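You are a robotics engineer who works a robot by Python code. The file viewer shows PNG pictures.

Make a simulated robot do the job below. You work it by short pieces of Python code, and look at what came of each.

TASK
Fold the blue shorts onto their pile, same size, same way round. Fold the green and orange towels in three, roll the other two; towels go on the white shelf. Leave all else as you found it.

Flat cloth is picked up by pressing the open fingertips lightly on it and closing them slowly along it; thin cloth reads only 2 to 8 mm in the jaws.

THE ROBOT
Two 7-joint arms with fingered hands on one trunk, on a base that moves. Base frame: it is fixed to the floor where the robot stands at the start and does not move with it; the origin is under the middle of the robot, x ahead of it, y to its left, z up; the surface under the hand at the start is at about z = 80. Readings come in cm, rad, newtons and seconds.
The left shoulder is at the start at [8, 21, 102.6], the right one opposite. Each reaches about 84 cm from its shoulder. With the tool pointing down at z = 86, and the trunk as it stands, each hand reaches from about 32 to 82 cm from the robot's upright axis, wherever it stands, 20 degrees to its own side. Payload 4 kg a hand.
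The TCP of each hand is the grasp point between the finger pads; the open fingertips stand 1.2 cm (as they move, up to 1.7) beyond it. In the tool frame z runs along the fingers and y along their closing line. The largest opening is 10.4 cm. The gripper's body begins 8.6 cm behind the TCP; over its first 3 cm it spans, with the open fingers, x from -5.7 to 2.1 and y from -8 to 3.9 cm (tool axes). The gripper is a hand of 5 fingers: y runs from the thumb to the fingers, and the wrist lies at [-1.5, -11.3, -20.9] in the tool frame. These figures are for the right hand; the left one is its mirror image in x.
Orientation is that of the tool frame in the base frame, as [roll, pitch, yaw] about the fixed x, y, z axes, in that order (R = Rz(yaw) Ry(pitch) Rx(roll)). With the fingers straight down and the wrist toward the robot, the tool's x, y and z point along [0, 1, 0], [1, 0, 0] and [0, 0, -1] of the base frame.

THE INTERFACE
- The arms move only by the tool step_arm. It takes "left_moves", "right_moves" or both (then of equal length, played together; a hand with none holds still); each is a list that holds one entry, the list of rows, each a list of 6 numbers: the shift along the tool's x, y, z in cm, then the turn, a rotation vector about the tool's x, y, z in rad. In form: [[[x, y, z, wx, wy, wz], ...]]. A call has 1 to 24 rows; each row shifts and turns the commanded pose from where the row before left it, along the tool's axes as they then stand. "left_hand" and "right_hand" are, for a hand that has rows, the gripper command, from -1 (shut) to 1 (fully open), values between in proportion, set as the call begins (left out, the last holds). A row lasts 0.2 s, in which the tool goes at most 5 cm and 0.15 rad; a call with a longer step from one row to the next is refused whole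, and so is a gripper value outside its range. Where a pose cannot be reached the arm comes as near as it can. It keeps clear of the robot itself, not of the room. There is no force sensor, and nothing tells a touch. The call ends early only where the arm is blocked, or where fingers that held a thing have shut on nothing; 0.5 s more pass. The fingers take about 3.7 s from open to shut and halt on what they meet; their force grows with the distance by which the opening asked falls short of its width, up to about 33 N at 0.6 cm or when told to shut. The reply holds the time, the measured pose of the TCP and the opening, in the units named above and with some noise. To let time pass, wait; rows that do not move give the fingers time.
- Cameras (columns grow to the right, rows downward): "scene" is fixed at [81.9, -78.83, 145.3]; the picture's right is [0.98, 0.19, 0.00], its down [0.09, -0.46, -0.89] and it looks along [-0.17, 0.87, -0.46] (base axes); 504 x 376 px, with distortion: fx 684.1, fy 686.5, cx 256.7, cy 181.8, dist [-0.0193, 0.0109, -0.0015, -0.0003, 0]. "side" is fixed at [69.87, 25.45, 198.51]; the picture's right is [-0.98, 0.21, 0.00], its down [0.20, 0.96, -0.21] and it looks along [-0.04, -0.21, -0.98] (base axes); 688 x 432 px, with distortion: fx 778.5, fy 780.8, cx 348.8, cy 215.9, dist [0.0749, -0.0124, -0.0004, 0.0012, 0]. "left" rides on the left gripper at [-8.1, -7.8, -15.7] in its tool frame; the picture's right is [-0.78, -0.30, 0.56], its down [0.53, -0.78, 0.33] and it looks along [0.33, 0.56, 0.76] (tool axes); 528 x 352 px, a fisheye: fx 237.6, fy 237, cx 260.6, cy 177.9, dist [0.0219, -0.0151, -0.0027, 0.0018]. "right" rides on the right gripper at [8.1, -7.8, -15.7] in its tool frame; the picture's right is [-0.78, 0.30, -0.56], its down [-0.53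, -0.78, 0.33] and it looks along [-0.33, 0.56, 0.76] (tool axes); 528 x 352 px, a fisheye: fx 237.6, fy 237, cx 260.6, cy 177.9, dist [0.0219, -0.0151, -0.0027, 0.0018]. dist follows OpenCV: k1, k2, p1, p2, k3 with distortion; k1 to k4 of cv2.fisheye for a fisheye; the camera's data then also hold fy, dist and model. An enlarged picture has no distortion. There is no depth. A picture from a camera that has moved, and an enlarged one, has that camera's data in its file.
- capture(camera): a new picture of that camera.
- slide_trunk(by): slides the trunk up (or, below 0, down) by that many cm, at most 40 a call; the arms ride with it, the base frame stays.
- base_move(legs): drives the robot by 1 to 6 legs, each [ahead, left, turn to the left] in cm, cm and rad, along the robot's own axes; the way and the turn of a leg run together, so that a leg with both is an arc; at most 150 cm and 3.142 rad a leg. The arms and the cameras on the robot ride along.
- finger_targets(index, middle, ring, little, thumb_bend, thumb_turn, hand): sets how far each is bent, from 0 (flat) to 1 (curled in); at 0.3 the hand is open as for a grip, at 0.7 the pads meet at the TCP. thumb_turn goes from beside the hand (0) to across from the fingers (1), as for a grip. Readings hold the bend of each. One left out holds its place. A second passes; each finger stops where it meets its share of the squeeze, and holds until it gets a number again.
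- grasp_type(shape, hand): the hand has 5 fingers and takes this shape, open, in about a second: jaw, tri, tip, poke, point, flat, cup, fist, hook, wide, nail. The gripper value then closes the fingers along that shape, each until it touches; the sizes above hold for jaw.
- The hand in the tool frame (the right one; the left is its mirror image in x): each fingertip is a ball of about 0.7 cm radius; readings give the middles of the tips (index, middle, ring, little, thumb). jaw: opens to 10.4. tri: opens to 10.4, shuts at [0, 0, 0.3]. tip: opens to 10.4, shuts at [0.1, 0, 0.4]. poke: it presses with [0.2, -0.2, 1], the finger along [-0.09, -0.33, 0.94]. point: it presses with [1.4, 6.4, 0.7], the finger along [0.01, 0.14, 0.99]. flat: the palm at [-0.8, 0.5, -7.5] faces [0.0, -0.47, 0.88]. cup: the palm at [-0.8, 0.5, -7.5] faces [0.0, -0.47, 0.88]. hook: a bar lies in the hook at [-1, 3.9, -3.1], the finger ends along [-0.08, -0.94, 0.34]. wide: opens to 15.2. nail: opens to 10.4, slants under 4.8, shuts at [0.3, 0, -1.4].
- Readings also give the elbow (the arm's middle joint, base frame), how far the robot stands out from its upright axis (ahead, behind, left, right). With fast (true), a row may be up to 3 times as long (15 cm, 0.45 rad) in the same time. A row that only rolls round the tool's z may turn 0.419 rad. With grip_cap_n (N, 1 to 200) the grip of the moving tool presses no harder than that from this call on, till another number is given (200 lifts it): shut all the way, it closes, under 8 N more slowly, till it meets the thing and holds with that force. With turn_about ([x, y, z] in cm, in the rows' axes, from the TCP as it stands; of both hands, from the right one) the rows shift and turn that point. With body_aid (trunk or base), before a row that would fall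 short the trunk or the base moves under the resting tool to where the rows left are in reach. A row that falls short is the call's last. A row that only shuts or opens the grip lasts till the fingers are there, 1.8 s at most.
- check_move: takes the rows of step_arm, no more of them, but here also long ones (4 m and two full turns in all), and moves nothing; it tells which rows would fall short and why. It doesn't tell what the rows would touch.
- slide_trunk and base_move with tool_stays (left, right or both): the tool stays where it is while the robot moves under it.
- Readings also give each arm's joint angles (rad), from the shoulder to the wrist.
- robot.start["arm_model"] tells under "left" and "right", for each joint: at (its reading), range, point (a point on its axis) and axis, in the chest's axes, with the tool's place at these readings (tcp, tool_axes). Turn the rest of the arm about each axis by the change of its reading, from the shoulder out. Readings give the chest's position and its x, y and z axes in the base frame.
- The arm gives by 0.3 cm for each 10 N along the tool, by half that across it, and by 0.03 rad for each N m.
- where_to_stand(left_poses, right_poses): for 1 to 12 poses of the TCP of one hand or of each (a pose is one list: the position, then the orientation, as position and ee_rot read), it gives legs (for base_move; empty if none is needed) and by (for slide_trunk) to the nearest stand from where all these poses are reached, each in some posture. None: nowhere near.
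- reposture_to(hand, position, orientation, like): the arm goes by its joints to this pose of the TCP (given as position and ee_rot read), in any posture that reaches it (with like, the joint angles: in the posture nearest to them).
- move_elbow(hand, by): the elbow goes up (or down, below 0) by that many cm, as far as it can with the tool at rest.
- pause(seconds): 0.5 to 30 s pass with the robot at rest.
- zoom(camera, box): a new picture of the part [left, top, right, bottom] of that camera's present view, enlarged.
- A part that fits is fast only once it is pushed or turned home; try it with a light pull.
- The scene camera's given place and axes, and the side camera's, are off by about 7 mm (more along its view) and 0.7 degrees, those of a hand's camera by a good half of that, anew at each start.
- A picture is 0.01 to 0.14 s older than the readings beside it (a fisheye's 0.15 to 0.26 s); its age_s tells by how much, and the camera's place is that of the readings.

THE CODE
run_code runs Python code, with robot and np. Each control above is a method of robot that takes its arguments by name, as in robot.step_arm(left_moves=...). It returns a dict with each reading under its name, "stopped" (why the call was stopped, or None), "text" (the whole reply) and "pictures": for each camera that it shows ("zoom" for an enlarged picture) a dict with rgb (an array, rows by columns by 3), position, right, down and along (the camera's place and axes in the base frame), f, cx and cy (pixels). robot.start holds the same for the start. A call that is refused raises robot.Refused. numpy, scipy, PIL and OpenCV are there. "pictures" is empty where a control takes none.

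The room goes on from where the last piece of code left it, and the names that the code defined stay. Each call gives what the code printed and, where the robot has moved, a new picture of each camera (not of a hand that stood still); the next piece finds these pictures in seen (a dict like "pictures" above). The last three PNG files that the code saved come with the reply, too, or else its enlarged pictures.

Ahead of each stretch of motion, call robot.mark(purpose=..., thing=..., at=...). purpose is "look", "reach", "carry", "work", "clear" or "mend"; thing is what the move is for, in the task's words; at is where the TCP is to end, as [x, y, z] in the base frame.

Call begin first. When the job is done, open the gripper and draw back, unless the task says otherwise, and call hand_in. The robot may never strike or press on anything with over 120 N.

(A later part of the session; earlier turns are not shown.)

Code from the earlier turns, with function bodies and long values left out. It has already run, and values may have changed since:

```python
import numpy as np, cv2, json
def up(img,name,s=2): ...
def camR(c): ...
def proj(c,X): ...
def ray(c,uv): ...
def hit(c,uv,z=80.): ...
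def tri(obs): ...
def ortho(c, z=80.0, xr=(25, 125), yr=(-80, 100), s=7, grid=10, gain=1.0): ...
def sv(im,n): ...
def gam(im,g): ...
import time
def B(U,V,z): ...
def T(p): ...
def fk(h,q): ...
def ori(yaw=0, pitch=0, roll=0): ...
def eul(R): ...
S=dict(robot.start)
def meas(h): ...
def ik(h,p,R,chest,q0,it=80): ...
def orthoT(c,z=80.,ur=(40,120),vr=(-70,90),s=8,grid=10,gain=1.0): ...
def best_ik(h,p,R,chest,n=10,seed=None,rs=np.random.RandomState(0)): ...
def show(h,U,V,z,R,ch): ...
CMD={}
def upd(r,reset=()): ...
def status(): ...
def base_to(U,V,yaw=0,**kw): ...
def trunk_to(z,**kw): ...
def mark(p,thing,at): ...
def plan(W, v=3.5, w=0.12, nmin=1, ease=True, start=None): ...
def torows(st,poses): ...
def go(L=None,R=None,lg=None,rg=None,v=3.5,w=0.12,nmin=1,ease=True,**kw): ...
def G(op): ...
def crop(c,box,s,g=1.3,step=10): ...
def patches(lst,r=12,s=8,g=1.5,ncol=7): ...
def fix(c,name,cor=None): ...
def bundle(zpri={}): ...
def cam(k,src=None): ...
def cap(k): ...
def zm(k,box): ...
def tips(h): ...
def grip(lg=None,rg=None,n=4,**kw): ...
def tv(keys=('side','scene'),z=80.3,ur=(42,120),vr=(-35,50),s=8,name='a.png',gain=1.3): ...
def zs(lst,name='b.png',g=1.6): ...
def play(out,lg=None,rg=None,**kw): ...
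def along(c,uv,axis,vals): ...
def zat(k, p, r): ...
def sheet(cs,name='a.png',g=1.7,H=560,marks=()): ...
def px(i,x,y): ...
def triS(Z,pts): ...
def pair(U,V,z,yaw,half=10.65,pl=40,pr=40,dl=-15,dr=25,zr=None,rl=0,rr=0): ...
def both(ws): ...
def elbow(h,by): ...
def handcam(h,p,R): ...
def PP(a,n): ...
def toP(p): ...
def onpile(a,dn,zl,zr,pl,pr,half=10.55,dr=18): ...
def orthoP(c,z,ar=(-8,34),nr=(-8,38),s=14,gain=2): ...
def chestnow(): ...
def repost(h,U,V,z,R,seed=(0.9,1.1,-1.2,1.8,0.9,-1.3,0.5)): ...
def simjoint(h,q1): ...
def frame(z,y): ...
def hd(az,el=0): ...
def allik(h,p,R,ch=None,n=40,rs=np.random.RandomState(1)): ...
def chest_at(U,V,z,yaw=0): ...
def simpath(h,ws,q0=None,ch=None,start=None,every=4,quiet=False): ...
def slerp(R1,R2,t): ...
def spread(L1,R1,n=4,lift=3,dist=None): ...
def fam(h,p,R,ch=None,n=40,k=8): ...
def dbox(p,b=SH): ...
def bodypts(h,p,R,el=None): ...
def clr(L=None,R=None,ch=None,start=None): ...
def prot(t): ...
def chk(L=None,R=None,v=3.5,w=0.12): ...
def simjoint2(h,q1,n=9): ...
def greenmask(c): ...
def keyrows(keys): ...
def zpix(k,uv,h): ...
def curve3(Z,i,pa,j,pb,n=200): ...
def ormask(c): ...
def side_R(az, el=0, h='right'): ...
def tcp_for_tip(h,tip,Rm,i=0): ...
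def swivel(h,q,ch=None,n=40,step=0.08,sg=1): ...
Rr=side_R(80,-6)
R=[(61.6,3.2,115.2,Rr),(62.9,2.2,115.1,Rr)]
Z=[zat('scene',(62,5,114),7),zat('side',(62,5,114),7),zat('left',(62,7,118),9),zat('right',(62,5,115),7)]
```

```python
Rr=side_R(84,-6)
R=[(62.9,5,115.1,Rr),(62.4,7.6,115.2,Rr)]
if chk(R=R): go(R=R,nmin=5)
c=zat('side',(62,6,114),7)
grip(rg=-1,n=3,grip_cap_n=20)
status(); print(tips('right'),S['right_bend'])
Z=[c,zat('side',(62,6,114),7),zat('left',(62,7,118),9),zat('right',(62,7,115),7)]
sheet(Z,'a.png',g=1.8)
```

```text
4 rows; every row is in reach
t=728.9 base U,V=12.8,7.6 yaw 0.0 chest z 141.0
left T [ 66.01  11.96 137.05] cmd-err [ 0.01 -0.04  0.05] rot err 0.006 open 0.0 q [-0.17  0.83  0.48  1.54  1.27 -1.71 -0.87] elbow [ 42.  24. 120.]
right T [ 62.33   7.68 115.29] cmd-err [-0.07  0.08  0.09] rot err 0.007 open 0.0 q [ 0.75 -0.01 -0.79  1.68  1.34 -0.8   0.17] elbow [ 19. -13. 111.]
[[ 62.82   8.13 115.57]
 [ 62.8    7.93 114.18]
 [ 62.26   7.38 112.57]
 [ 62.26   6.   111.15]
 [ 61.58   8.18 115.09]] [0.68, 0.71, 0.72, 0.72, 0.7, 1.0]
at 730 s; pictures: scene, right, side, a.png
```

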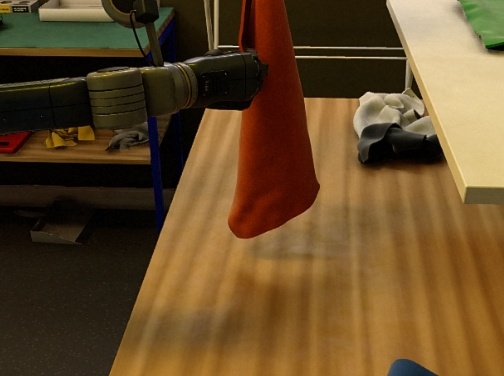

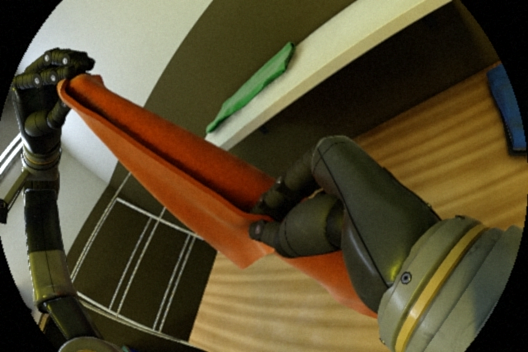

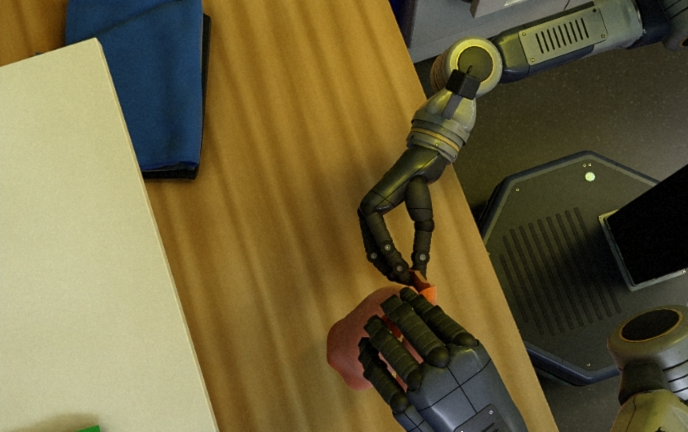

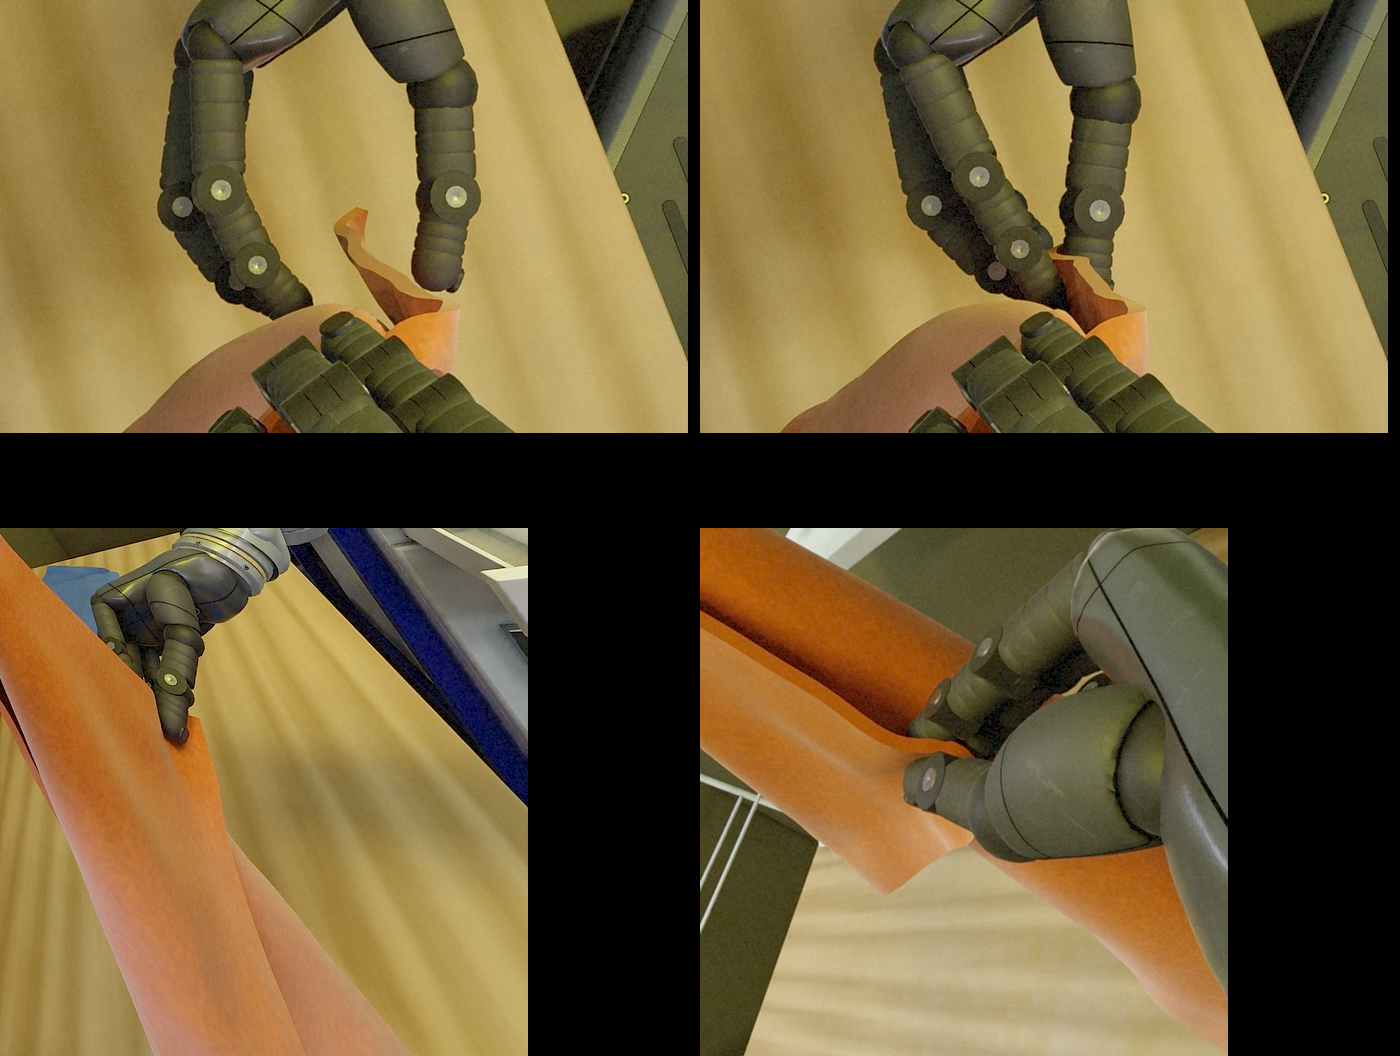

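```python
mark('work','orange towel',(68,-4,132))
L1=(68,19.4,132,ori(-15,48)); R1=(68,-4.2,132,ori(15,48))
d0=np.linalg.norm(CMD['left'][0]-CMD['right'][0]); print(d0)
Ls,Rs=spread(L1,R1)
print(np.round([np.linalg.norm(np.array(a[:3])-b[:3]) for a,b in zip(Ls,Rs)],1))
print(simpath('right',Rs,every=4)[1:]); print(simpath('left',Ls,every=4)[1:])
if clr(Ls,Rs)>2 and chk(L=Ls,R=Rs): go(L=Ls,R=Rs,v=2.4,w=0.1)
time.sleep(2.5)
status()
Z=[cap('scene'),cap('side'),cap('left'),cap('right')]
sheet(Z,'a.png',g=1.6)
```

```text
22.52909230306449
[21.8 21.7 22.4 23.6]
  [ 63.   7. 116.] [ 0.75  0.01 -0.79  1.7   1.3  -0.8   0.18] e0.0 elbow [ 19. -14. 111.]
  [ 64.   3. 122.] [ 0.76  0.14 -0.78  1.95  0.91 -0.87  0.33] e0.0 elbow [ 22. -16. 111.]
  [ 66.  -1. 127.] [ 0.72  0.33 -0.79  2.09  0.59 -0.95  0.38] e0.0 elbow [ 27. -20. 112.]
  [ 67.  -4. 131.] [ 0.67  0.48 -0.83  2.14  0.29 -0.98  0.3 ] e0.0 elbow [ 30. -22. 114.]
  [ 68.  -4. 132.] [ 0.66  0.51 -0.85  2.15  0.19 -0.97  0.25] e0.0 elbow [ 31. -23. 114.]
(np.float64(0.41945525819013785), np.float64(0.004793086731158823))
  [ 66.  13. 138.] [-0.16  0.83  0.49  1.56  1.25 -1.7  -0.85] e0.0 elbow [ 42.  24. 120.]
  [ 67.  17. 139.] [-0.17  0.74  0.48  1.88  0.95 -1.53 -0.63] e0.0 elbow [ 40.  24. 118.]
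  [ 68.  19. 135.] [-0.35  0.5   0.45  2.12  0.46 -1.22 -0.43] e0.0 elbow [ 33.  23. 114.]
  [ 68.  19. 132.] [-0.46  0.39  0.44  2.14  0.23 -1.07 -0.3 ] e0.0 elbow [ 30.  24. 113.]
(np.float64(0.3118437339645421), np.float64(0.013502940071925425))
left shelf clr [29.8 30.6 31.4 32.  32.4 32.6 32.6 32.5 32.1 31.4 30.8 30.  29.1 28.3 27.9] min 27.9 | table clr min 33.4
right shelf clr [20.2 19.8 19.6 19.6 19.8 20.4 21.1 21.9 22.8 23.8 24.8 25.7 26.7 27.5 27.9] min 19.6 | table clr min 30.1
15 rows; every row is in reach
t=734.2 base U,V=12.8,7.6 yaw 0.0 chest z 141.0
left T [ 67.96  19.26 132.09] cmd-err [-0.04 -0.14  0.09] rot err 0.003 open 0.0 q [-0.47  0.39  0.44  2.15  0.21 -1.08 -0.29] elbow [ 30.  24. 113.]
right T [ 68.01  -4.22 132.09] cmd-err [ 0.01 -0.02  0.09] rot err 0.002 open 0.0 q [ 0.7   0.52 -0.89  2.15  0.19 -0.97  0.28] elbow [ 31. -23. 114.]
at 736 s; pictures: scene, right, left, side, a.png
```

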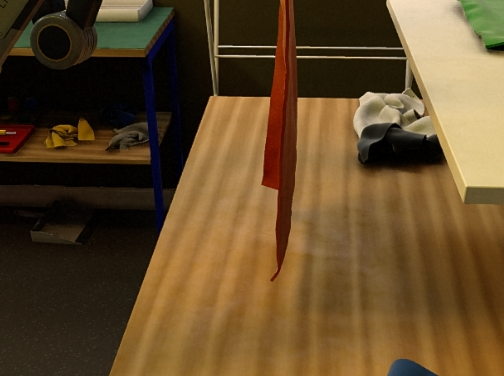

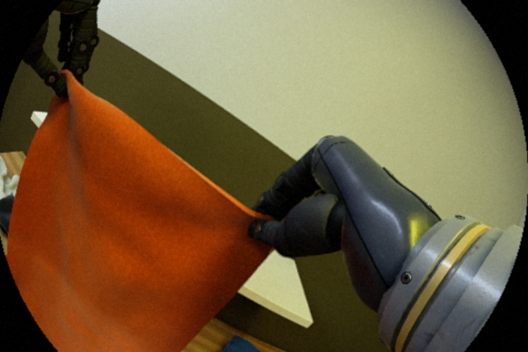

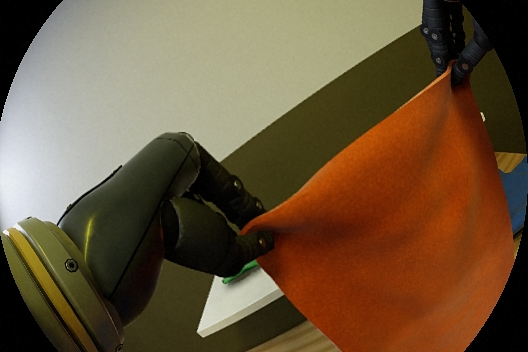

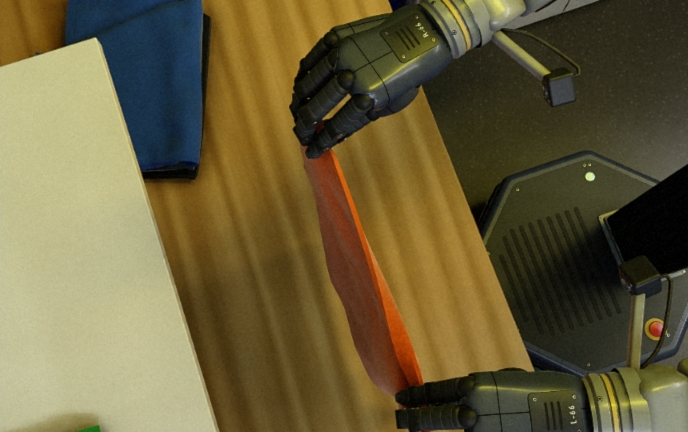

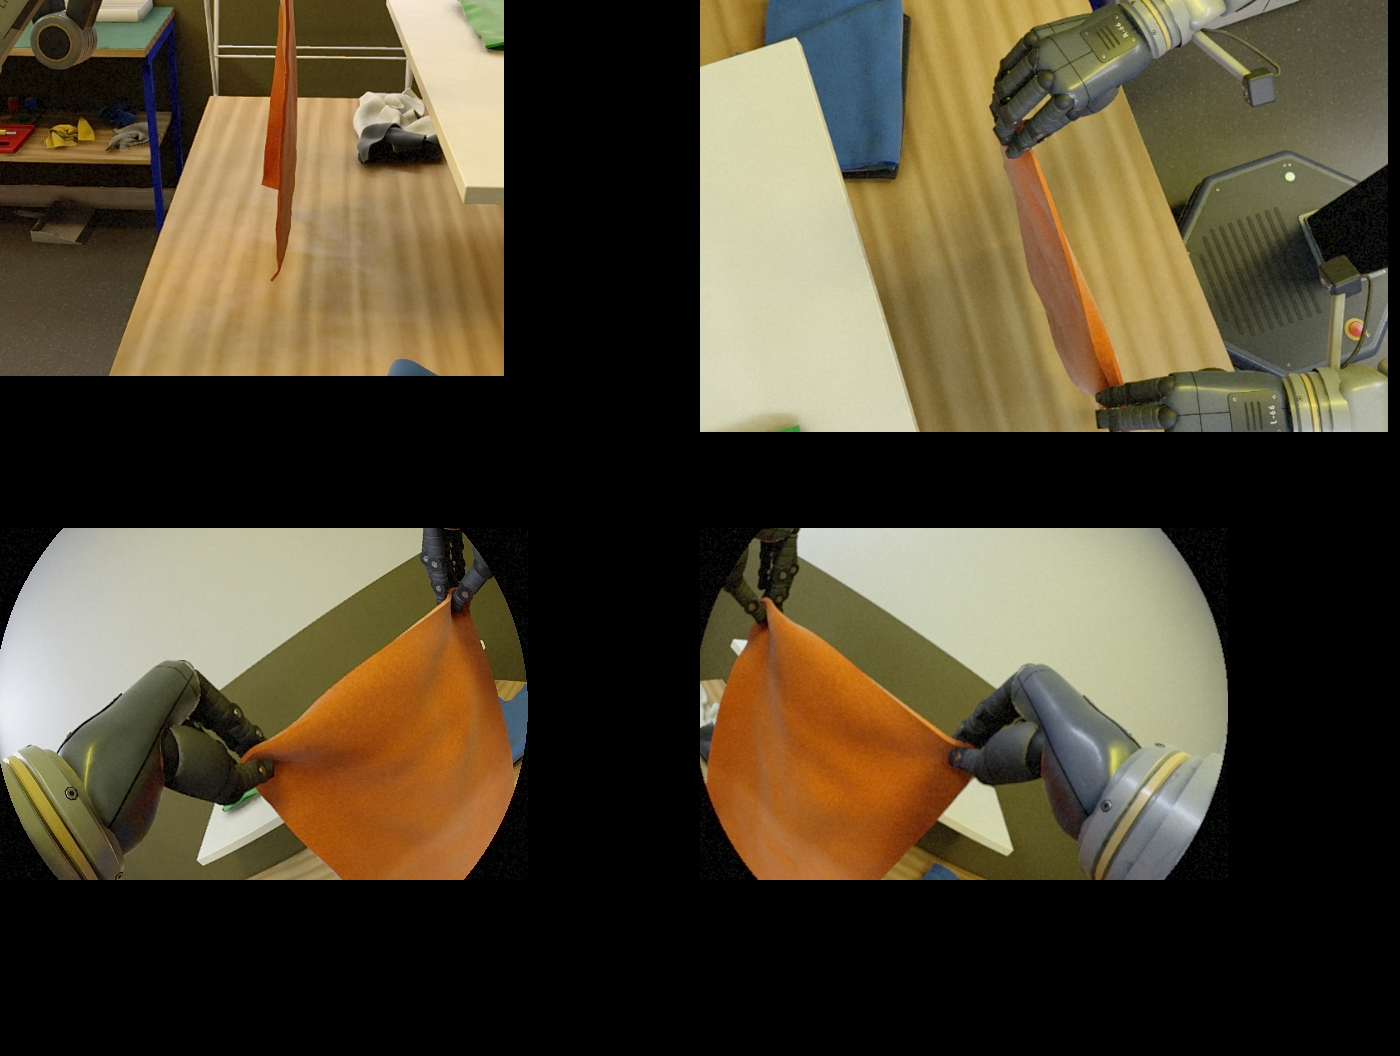

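```python
Z=[zat('scene',(69,5,92),13),zat('side',(69,8,110),14),zat('scene',(68,-7,88),4),zat('scene',(67,22,88),5)]
sheet(Z,'a.png',g=1.8)
c=cap('scene')
print('BR',along(c,(272,281),1,[-8,-7,-6]).tolist(),'BL',along(c,(262,185),1,[21.5,22.5]).tolist())
print('right edge',[along(c,p,1,[-7])[0].tolist() for p in [(280,265),(279,200),(284,100),(287,10)]])
ch=chest_at(31,-10,146); 
for h,V,y in (('left',2,-15),('right',-22,15)):
    st=(B(86.2,V,137),ori(y,48))
    ws=[(85,V,152,ori(y,62)),(88,V,163,ori(y,70)),(102,V,163,ori(y,68)),(112,V,161,ori(y,62)),(97,V,145,ori(y,55)),(111,V,130,ori(y,48)),(99.5,V,119.4,ori(y,48))]
    print(h,simpath(h,ws,ch=ch,start=st,every=5)[1:])
```

```text
BR [[67.5, -8.0, 86.9], [67.4, -7.0, 86.1], [67.3, -6.0, 85.4]] BL [[63.7, 21.5, 86.6], [63.6, 22.5, 86.1]]
right edge [[68.6, -7.0, 89.0], [68.3, -7.0, 99.8], [68.8, -7.0, 114.3], [69.0, -7.0, 125.7]]
  [ 86.   2. 139.] [-0.45  0.42  0.44  2.16  0.23 -1.09 -0.3 ] e0.0 elbow [ 49.   6. 118.]
  [ 85.   2. 156.] [-0.39  0.89  0.36  2.15  0.16 -1.28 -0.3 ] e0.0 elbow [ 60.   2. 126.]
  [ 96.   2. 163.] [-0.31  1.16  0.34  1.67  0.2  -1.01 -0.38] e0.0 elbow [ 65.   2. 132.]
  [112.   2. 160.] [-0.18  1.41  0.32  0.94  0.28 -0.69 -0.52] e0.0 elbow [ 68.   5. 139.]
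  [ 98.   2. 147.] [-0.32  0.84  0.37  1.72  0.25 -0.98 -0.41] e0.0 elbow [ 59.   4. 125.]
  [108.   2. 134.] [-0.23  0.84  0.35  1.21  0.44 -0.62 -0.64] e0.0 elbow [ 60.   5. 125.]
  [105.   2. 122.] [-0.22  0.59  0.3   1.2   0.7  -0.44 -0.85] e0.0 elbow [ 54.   7. 120.]
  [ 99.   2. 119.] [-0.26  0.39  0.3   1.38  0.74 -0.41 -0.84] e0.0 elbow [ 48.   8. 118.]
left (np.float64(0.3571397131859353), np.float64(0.017350649834317708))
  [ 86. -22. 139.] [ 0.68  0.56 -0.87  2.17  0.2  -0.98  0.3 ] e0.0 elbow [ 50. -42. 120.]
  [ 85. -22. 156.] [ 0.52  1.01 -0.63  2.15  0.27 -1.12  0.49] e0.0 elbow [ 60. -44. 129.]
  [ 96. -22. 163.] [ 0.4   1.25 -0.57  1.67  0.32 -0.83  0.44] e0.0 elbow [ 65. -43. 135.]
  [112. -22. 160.] [ 0.27  1.49 -0.67  0.94  0.58 -0.49  0.23] e0.0 elbow [ 68. -40. 142.]
  [ 98. -22. 147.] [ 0.49  0.97 -0.73  1.72  0.29 -0.8   0.4 ] e0.0 elbow [ 60. -43. 128.]
  [108. -22. 134.] [ 0.39  0.96 -0.8   1.21  0.32 -0.41  0.33] e0.0 elbow [ 61. -41. 128.]
  [105. -22. 122.] [ 0.42  0.69 -0.81  1.2   0.2  -0.24  0.28] e0.0 elbow [ 55. -40. 122.]
  [ 99. -22. 119.] [ 0.55  0.49 -0.87  1.39  0.15 -0.23  0.22] e0.0 elbow [ 50. -39. 119.]
right (np.float64(0.35689165017718993), np.float64(0.019798851102312658))
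at 736 s; pictures: a.png
```

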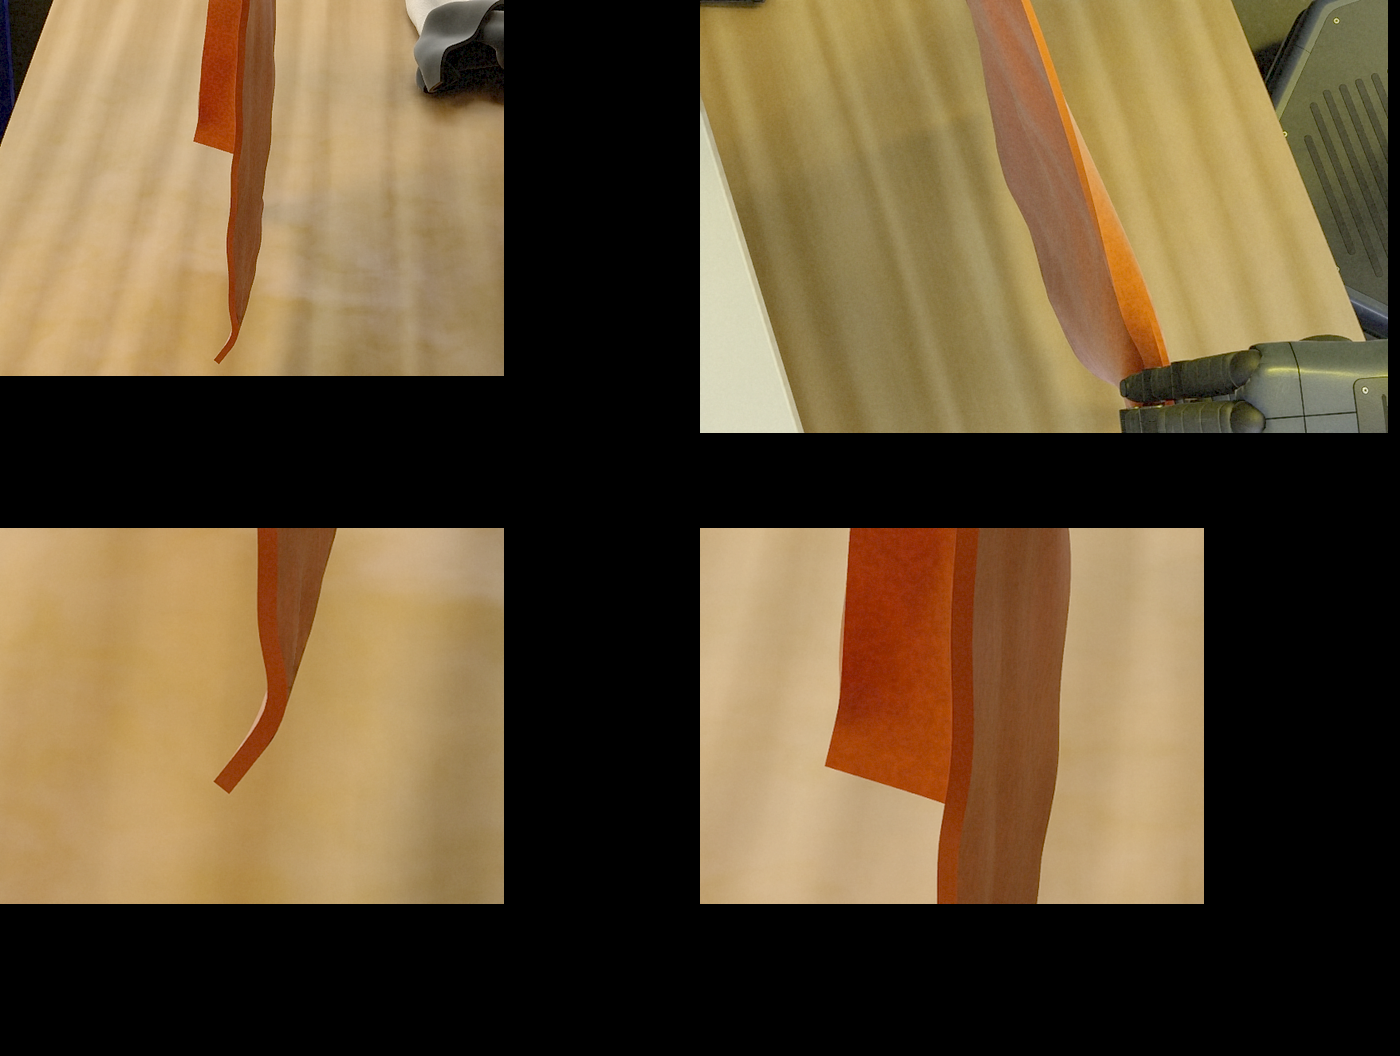

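```python
mark('carry','orange towel',(112,-21.5,161.3))
L=[(67,19.6,146,ori(-13,58)),(68,19.65,158,ori(-12,68))]; R=[(67,-4.4,146,ori(13,58)),(68,-4.45,158,ori(12,68))]
if chk(L=L,R=R):
    go(L=L,R=R,v=3.0)
    trunk_to(146)
    r=base_to(31,-9.5); print(r['stopped'])
time.sleep(2)
status()
Z=[cap('scene'),cap('side'),cap('left'),cap('right')]
sheet(Z,'a.png',g=1.4)
```

```text
9 rows; every row is in reach
None
t=743.6 base U,V=30.9,-9.6 yaw 0.0 chest z 145.9
left T [ 86.43   1.83 162.9 ] cmd-err [0. 0. 0.] rot err 0.000 open 0.0 q [-0.41  1.14  0.3   2.04 -0.01 -1.32 -0.28] elbow [ 63.   0. 132.]
right T [ 86.37 -22.18 162.91] cmd-err [0. 0. 0.] rot err 0.000 open 0.0 q [ 0.43  1.24 -0.54  2.04  0.26 -1.21  0.53] elbow [ 64. -43. 135.]
at 747 s; pictures: scene, right, left, side, a.png
```

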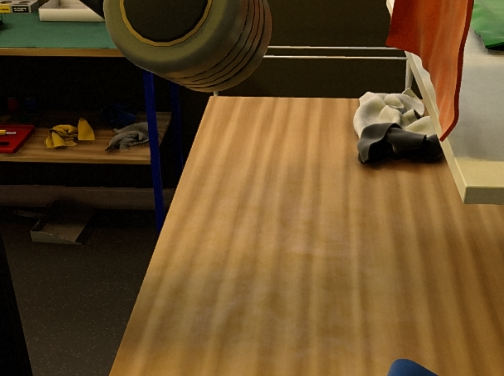

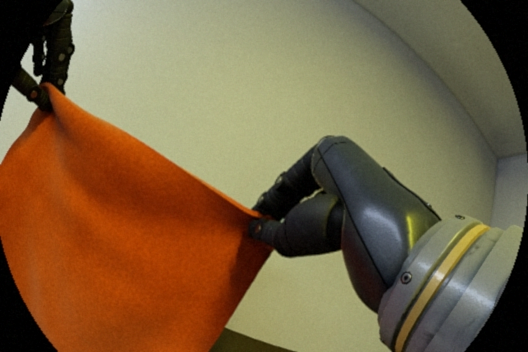

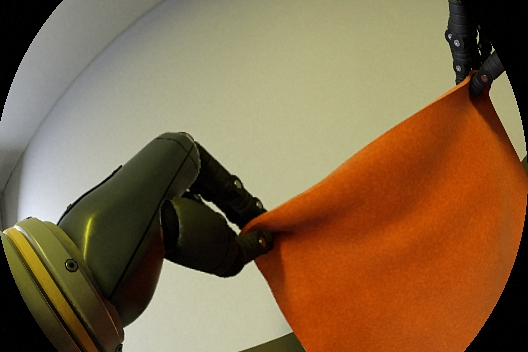

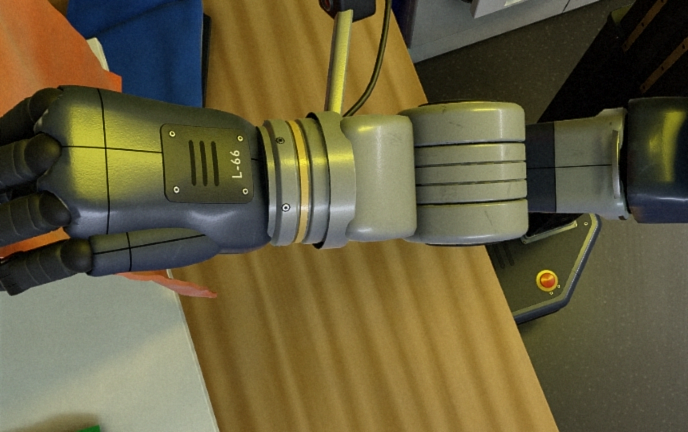

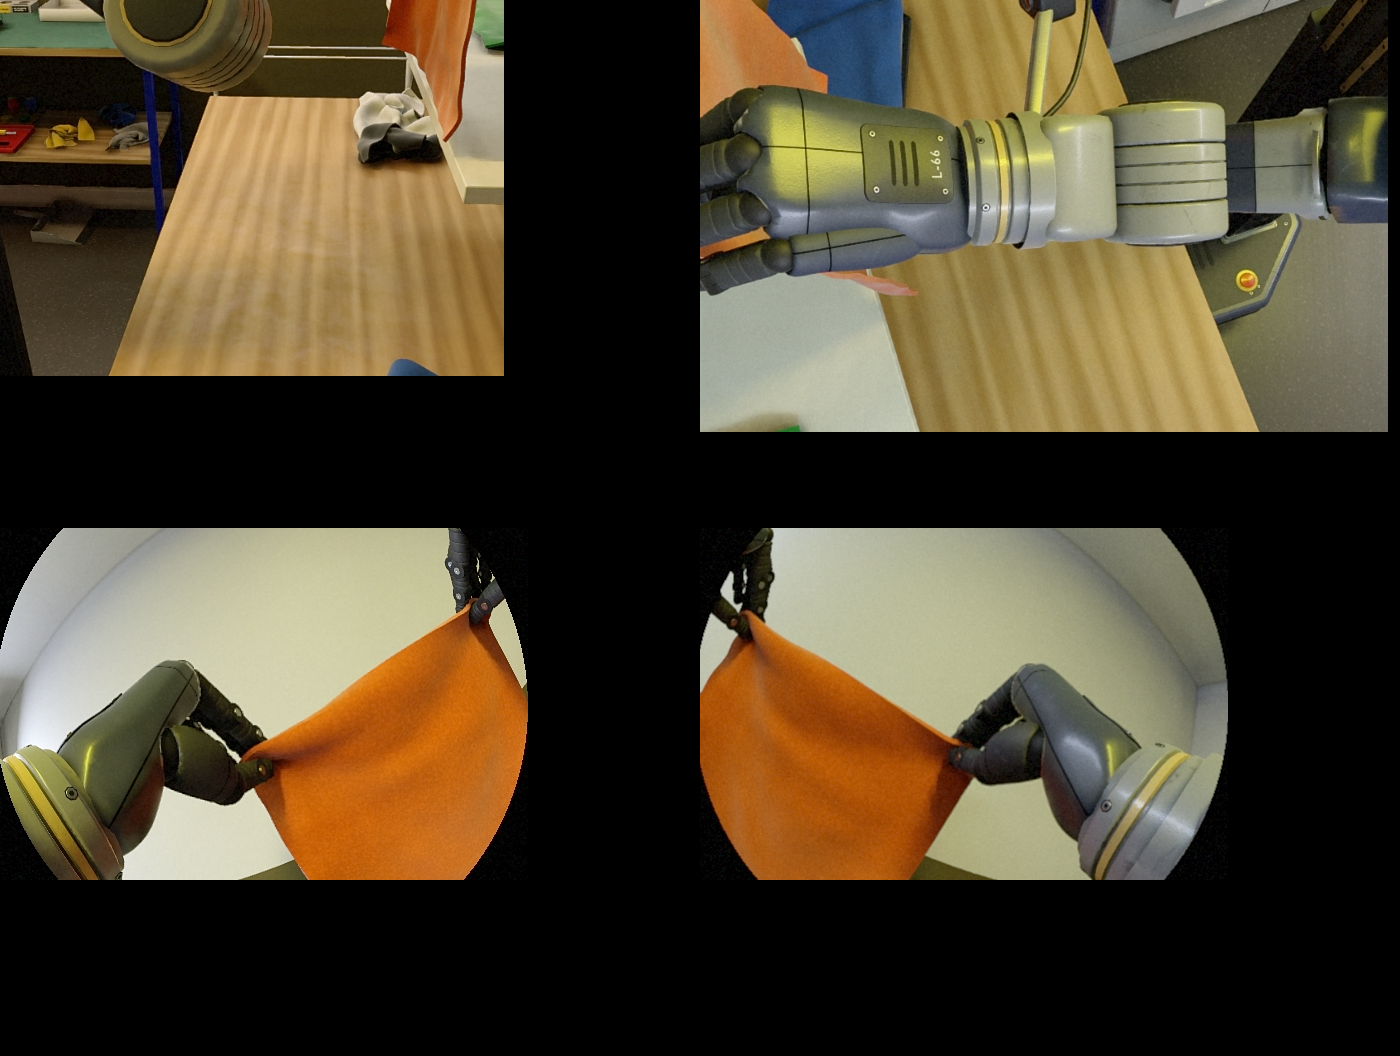

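```python
Z=[zat('scene',(86,-10,119),10),zat('side',(85,0,118),7),zat('side',(87,-23,118),7),zat('scene',(84,3,118),5)]
sheet(Z,'a.png',g=1.6)
c1,c2=cap('scene'),cap('side')
for a,b in [((386,46),(216,295)),((442,139),(123,77))]:
    X,e=tri([(c1,a),(c2,b)]); print(T(X).round(1),e)
```

```text
[ 82.3   3.7 118.4] [0.14, 0.14]
[ 85.6 -23.2 116.7] [0.2, 0.2]
at 749 s; pictures: a.png
```

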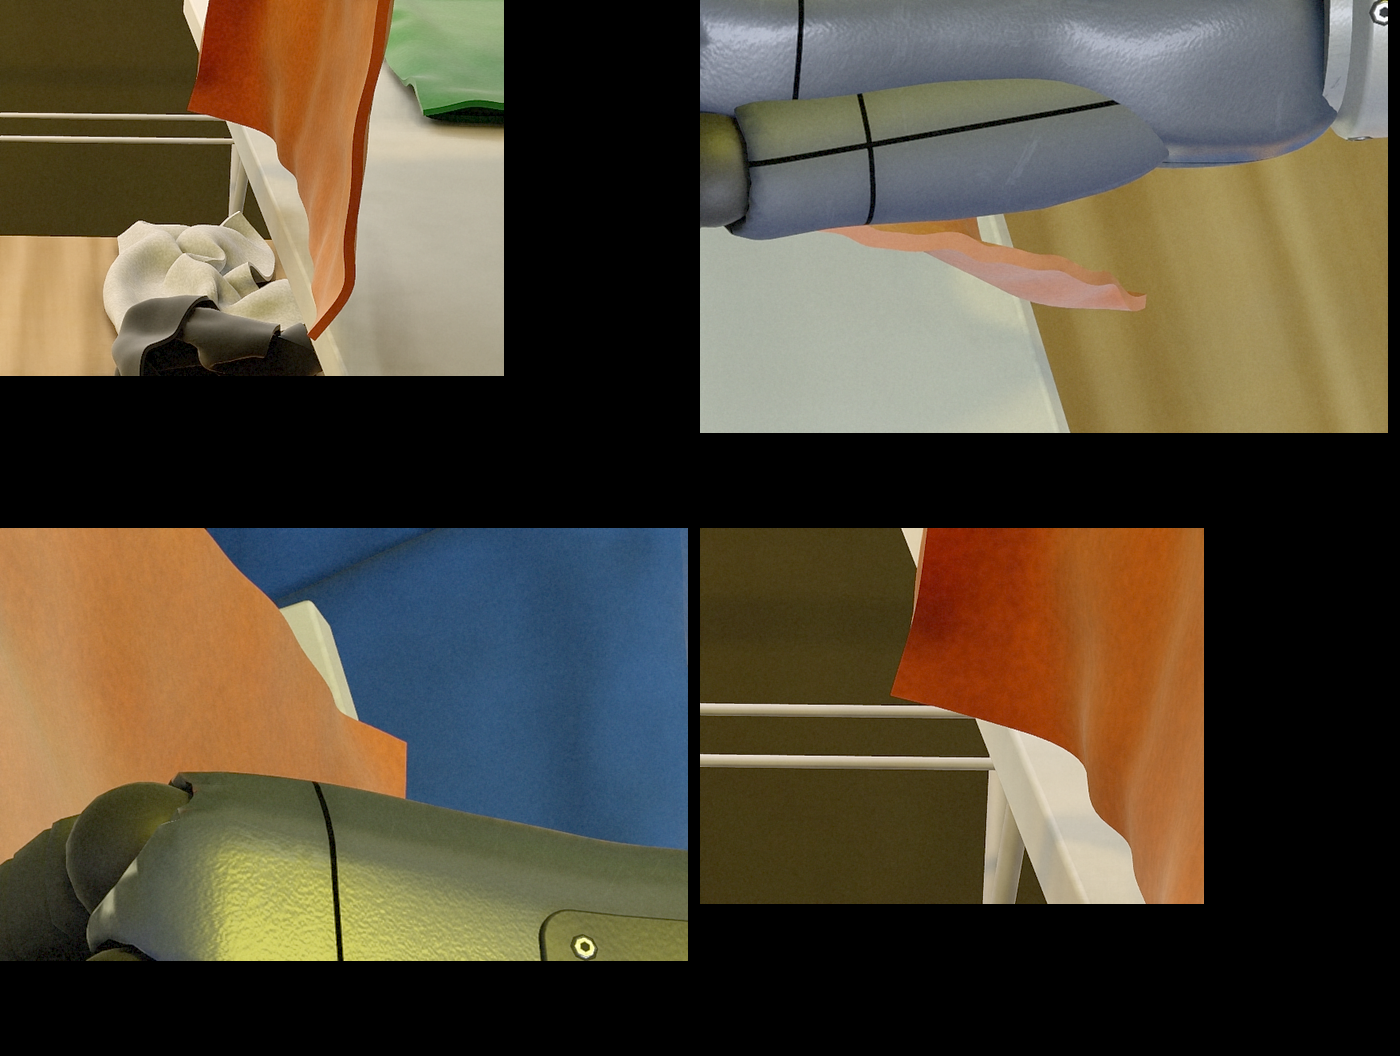

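```python
def two(path,vL,vR,yl=-12,yr=12,dzl=0.,dul=0.):
    return [(u+dul,vL,z+dzl,ori(yl,p)) for u,z,p in path],[(u,vR,z,ori(yr,p)) for u,z,p in path]
vL,vR=2.3,-21.8
L0,R0_=two([(100,163,64),(112,162.3,58)],vL,vR,-7,10,-0.9)
L1,R1=two([(109.3,160.6,57),(105.8,157.6,56),(96,147.2,52)],vL,vR,-7,10,-0.9)
print(clr(L0+L1,R0_+R1))
if chk(L=L0+L1,R=R0_+R1):
    go(L=L0,R=R0_,v=2.0)
    time.sleep(2.0)
    mark('work','orange towel',(99,vR,119.4))
    go(L=L1,R=R1,v=2.0)
status()
Z=[cap('scene'),cap('side'),cap('left'),cap('right')]
sheet(Z,'a.png',g=1.4)
```

```text
left shelf clr [23.5 23.4 23.7 25.3 26.3 23.5 23.  24.2] min 23.0 | table clr min 38.9
right shelf clr [27.6 27.3 27.3 28.7 29.5 27.1 26.2 25.9] min 25.9 | table clr min 42.6
23.02496015578256
16 rows; every row is in reach
t=756.0 base U,V=30.9,-9.5 yaw 0.2 chest z 145.9
left T [ 95.85   2.45 146.37] cmd-err [-0.15  0.15  0.07] rot err 0.009 open 0.0 q [-0.42  0.83  0.36  1.82 -0.06 -1.03 -0.23] elbow [ 58.   2. 124.]
right T [ 95.78 -21.54 147.28] cmd-err [-0.22  0.26  0.08] rot err 0.005 open 0.0 q [ 0.43  0.99 -0.71  1.81  0.17 -1.01  0.48] elbow [ 61. -42. 128.]
at 757 s; pictures: scene, right, left, side, a.png
```

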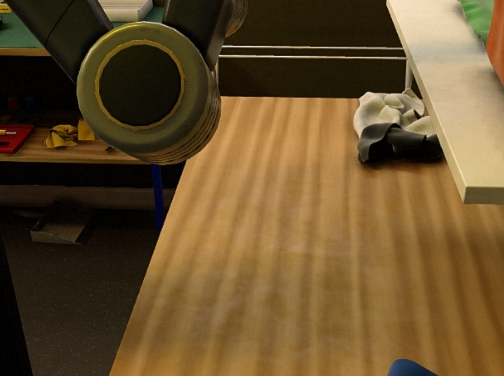

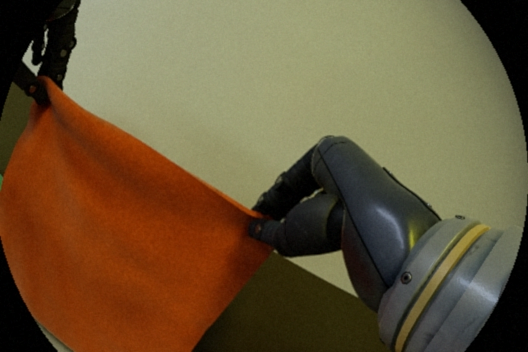

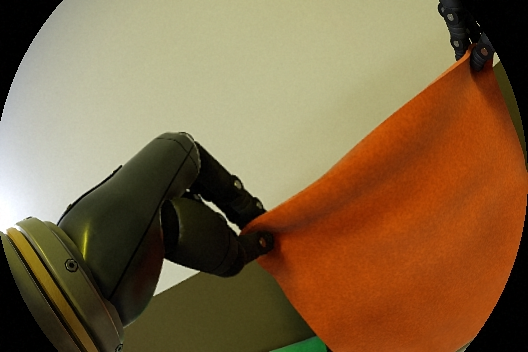

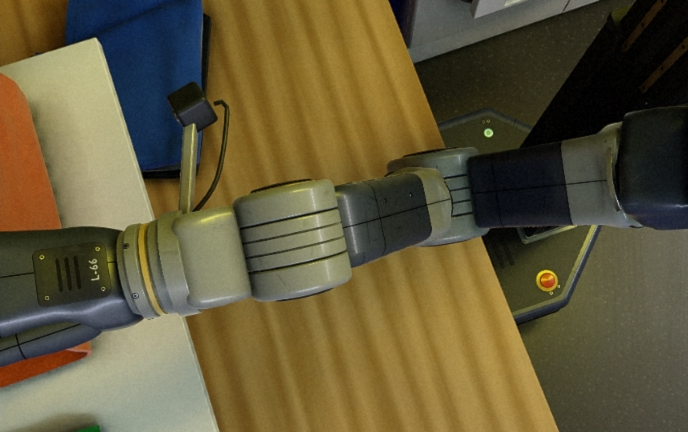

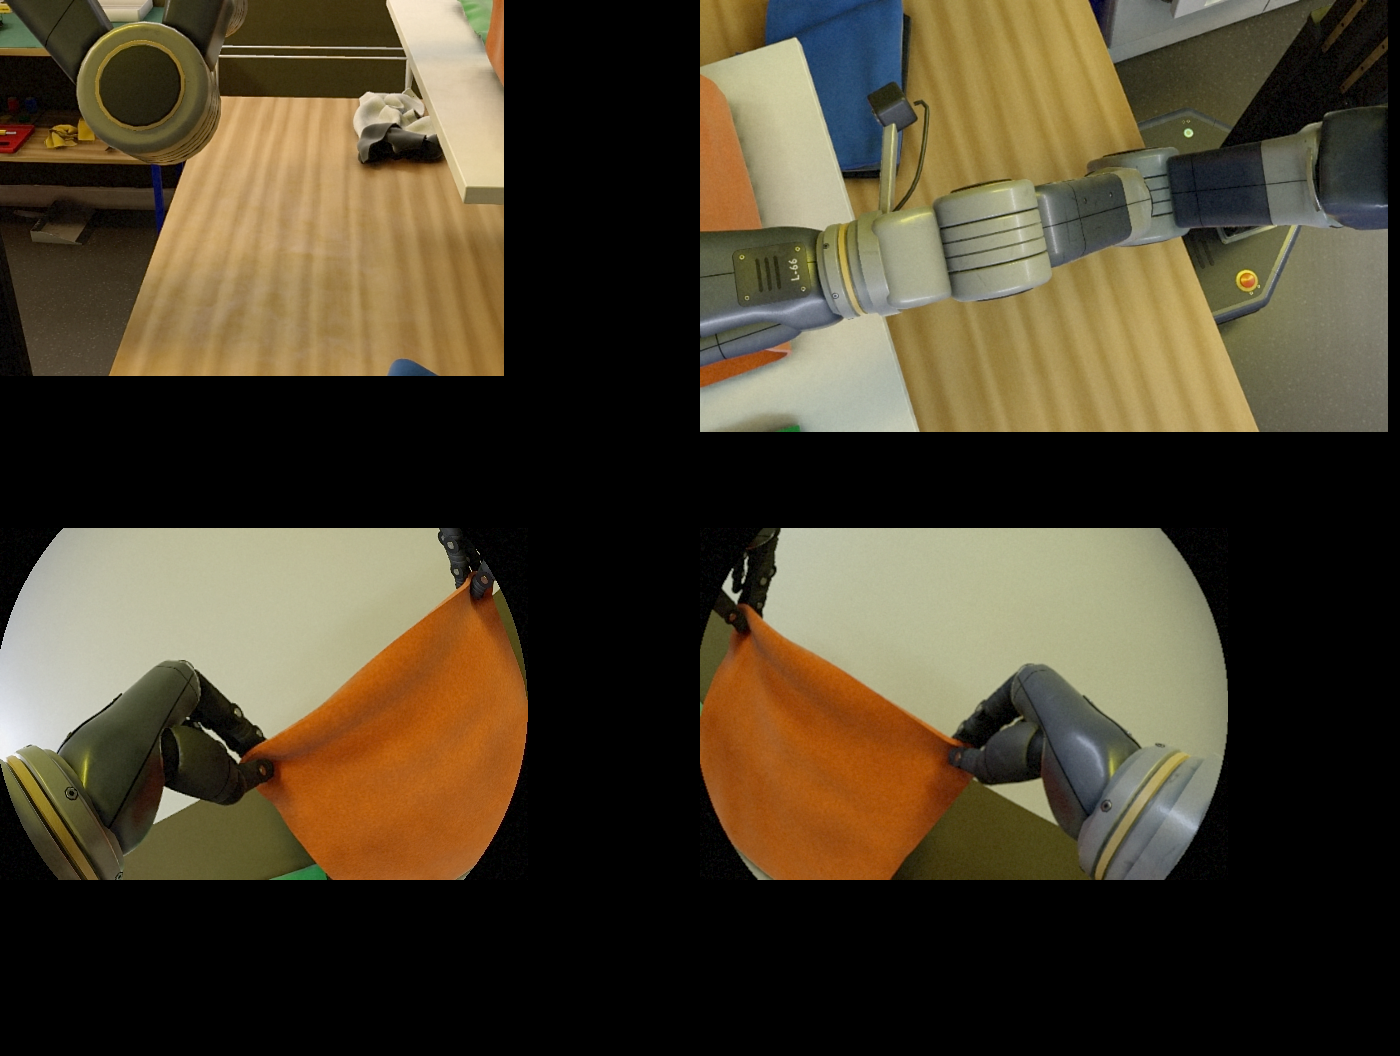

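```python
Z=[zm('side',(0,50,160,240)),zm('side',(0,300,160,430)),zm('scene',(420,0,504,100))]
sheet(Z,'a.png',g=1.3)
c=cap('side')
for p in [(22,95),(45,165),(60,225),(90,352),(40,373),(2,387)]: print(p,along(c,p,2,[115.3,117.5]).tolist())
print('shelf edge',T(hit(c,(137,175),114.8)),T(hit(c,(210,410),114.8)))
```

```text
(22, 95) [[96.8, -25.3, 115.3], [96.2, -24.2, 117.5]]
(45, 165) [[96.4, -16.6, 115.3], [95.8, -15.7, 117.5]]
(60, 225) [[96.6, -9.6, 115.3], [95.9, -8.9, 117.5]]
(90, 352) [[96.9, 4.6, 115.3], [96.3, 4.9, 117.5]]
(40, 373) [[102.3, 5.0, 115.3], [101.5, 5.3, 117.5]]
(2, 387) [[106.3, 5.1, 115.3], [105.4, 5.4, 117.5]]
shelf edge [ 87.33 -12.49 114.8 ] [ 86.85  14.31 114.8 ]
at 757 s; pictures: a.png
```

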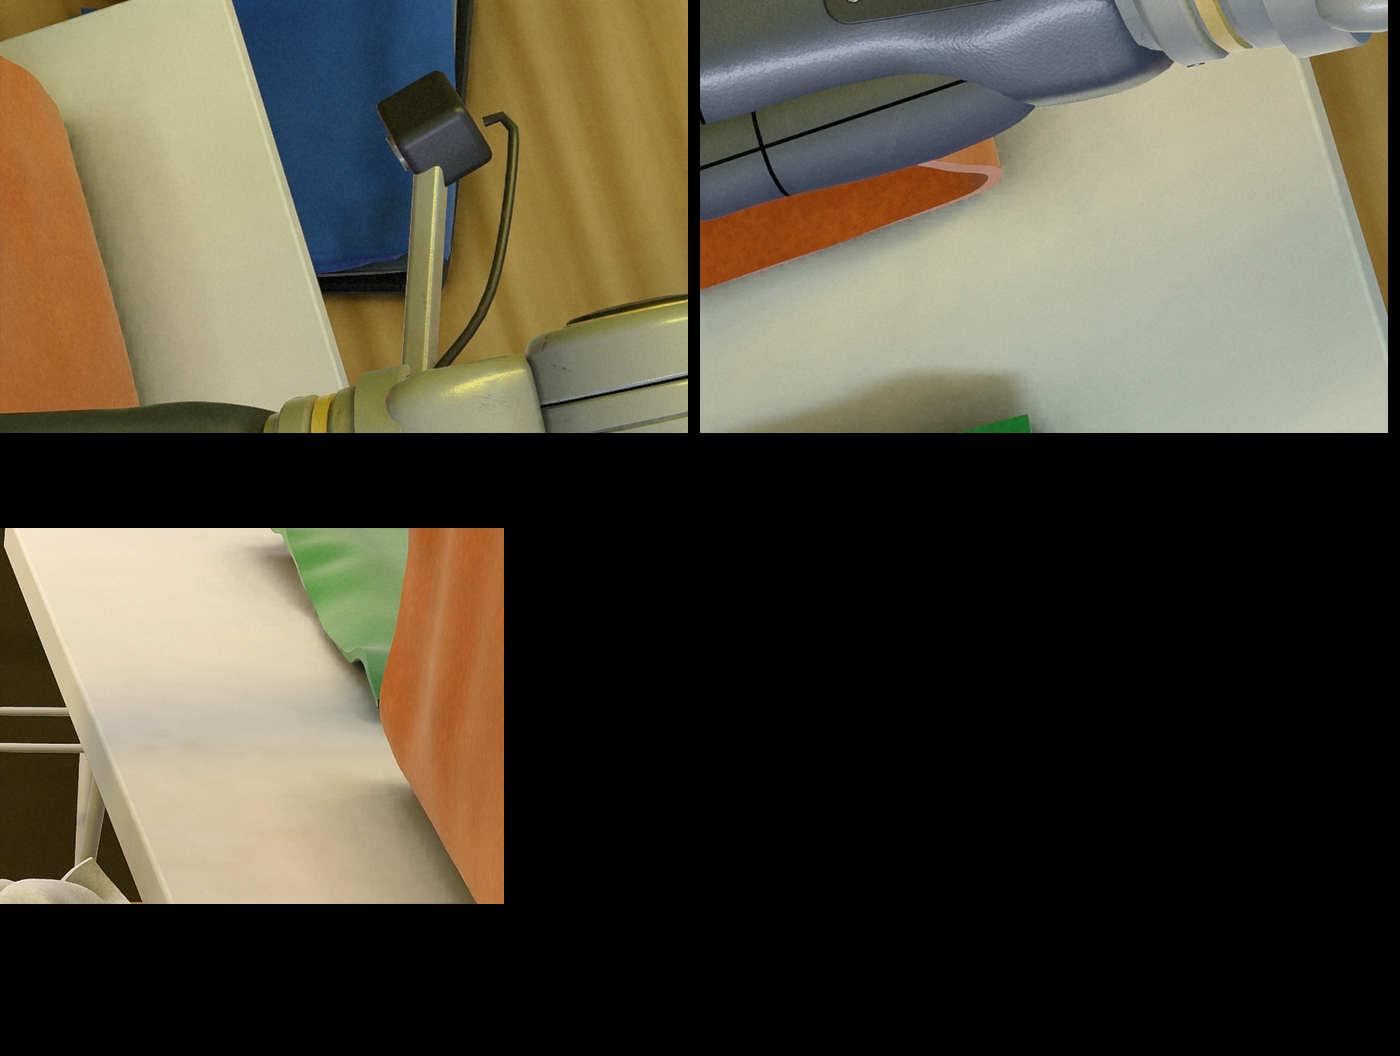

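```python
L1,R1=two([(101,142.5,48),(110,133.2,44)],vL,vR,-9,11,-0.9)
if clr(L1,R1)>2 and chk(L=L1,R=R1): go(L=L1,R=R1,v=1.8)
status()
Z=[cap('scene'),cap('side'),cap('left'),cap('right')]
sheet(Z,'a.png',g=1.4)
tv([Z[1],Z[2],Z[3]],z=116.0,ur=(84,118),vr=(-32,12),s=10,name='b.png')
```

```text
left shelf clr [24.2 23.5 22.6 21.2 19.8 18.4 17.2 16.6] min 16.6 | table clr min 38.9
right shelf clr [25.7 25.1 24.1 22.7 21.2 19.9 18.7 17.7] min 17.7 | table clr min 42.6
8 rows; every row is in reach
t=760.4 base U,V=30.9,-9.5 yaw 0.2 chest z 145.9
left T [109.82   2.49 132.4 ] cmd-err [-0.18  0.19  0.1 ] rot err 0.007 open 0.0 q [-0.27  0.9   0.37  1.14  0.13 -0.61 -0.41] elbow [ 61.   5. 126.]
right T [109.87 -21.57 133.36] cmd-err [-0.13  0.23  0.16] rot err 0.011 open 0.0 q [ 0.31  1.02 -0.75  1.12  0.25 -0.53  0.4 ] elbow [ 62. -40. 129.]
at 761 s; pictures: scene, right, left, side, a.png, b.png
```

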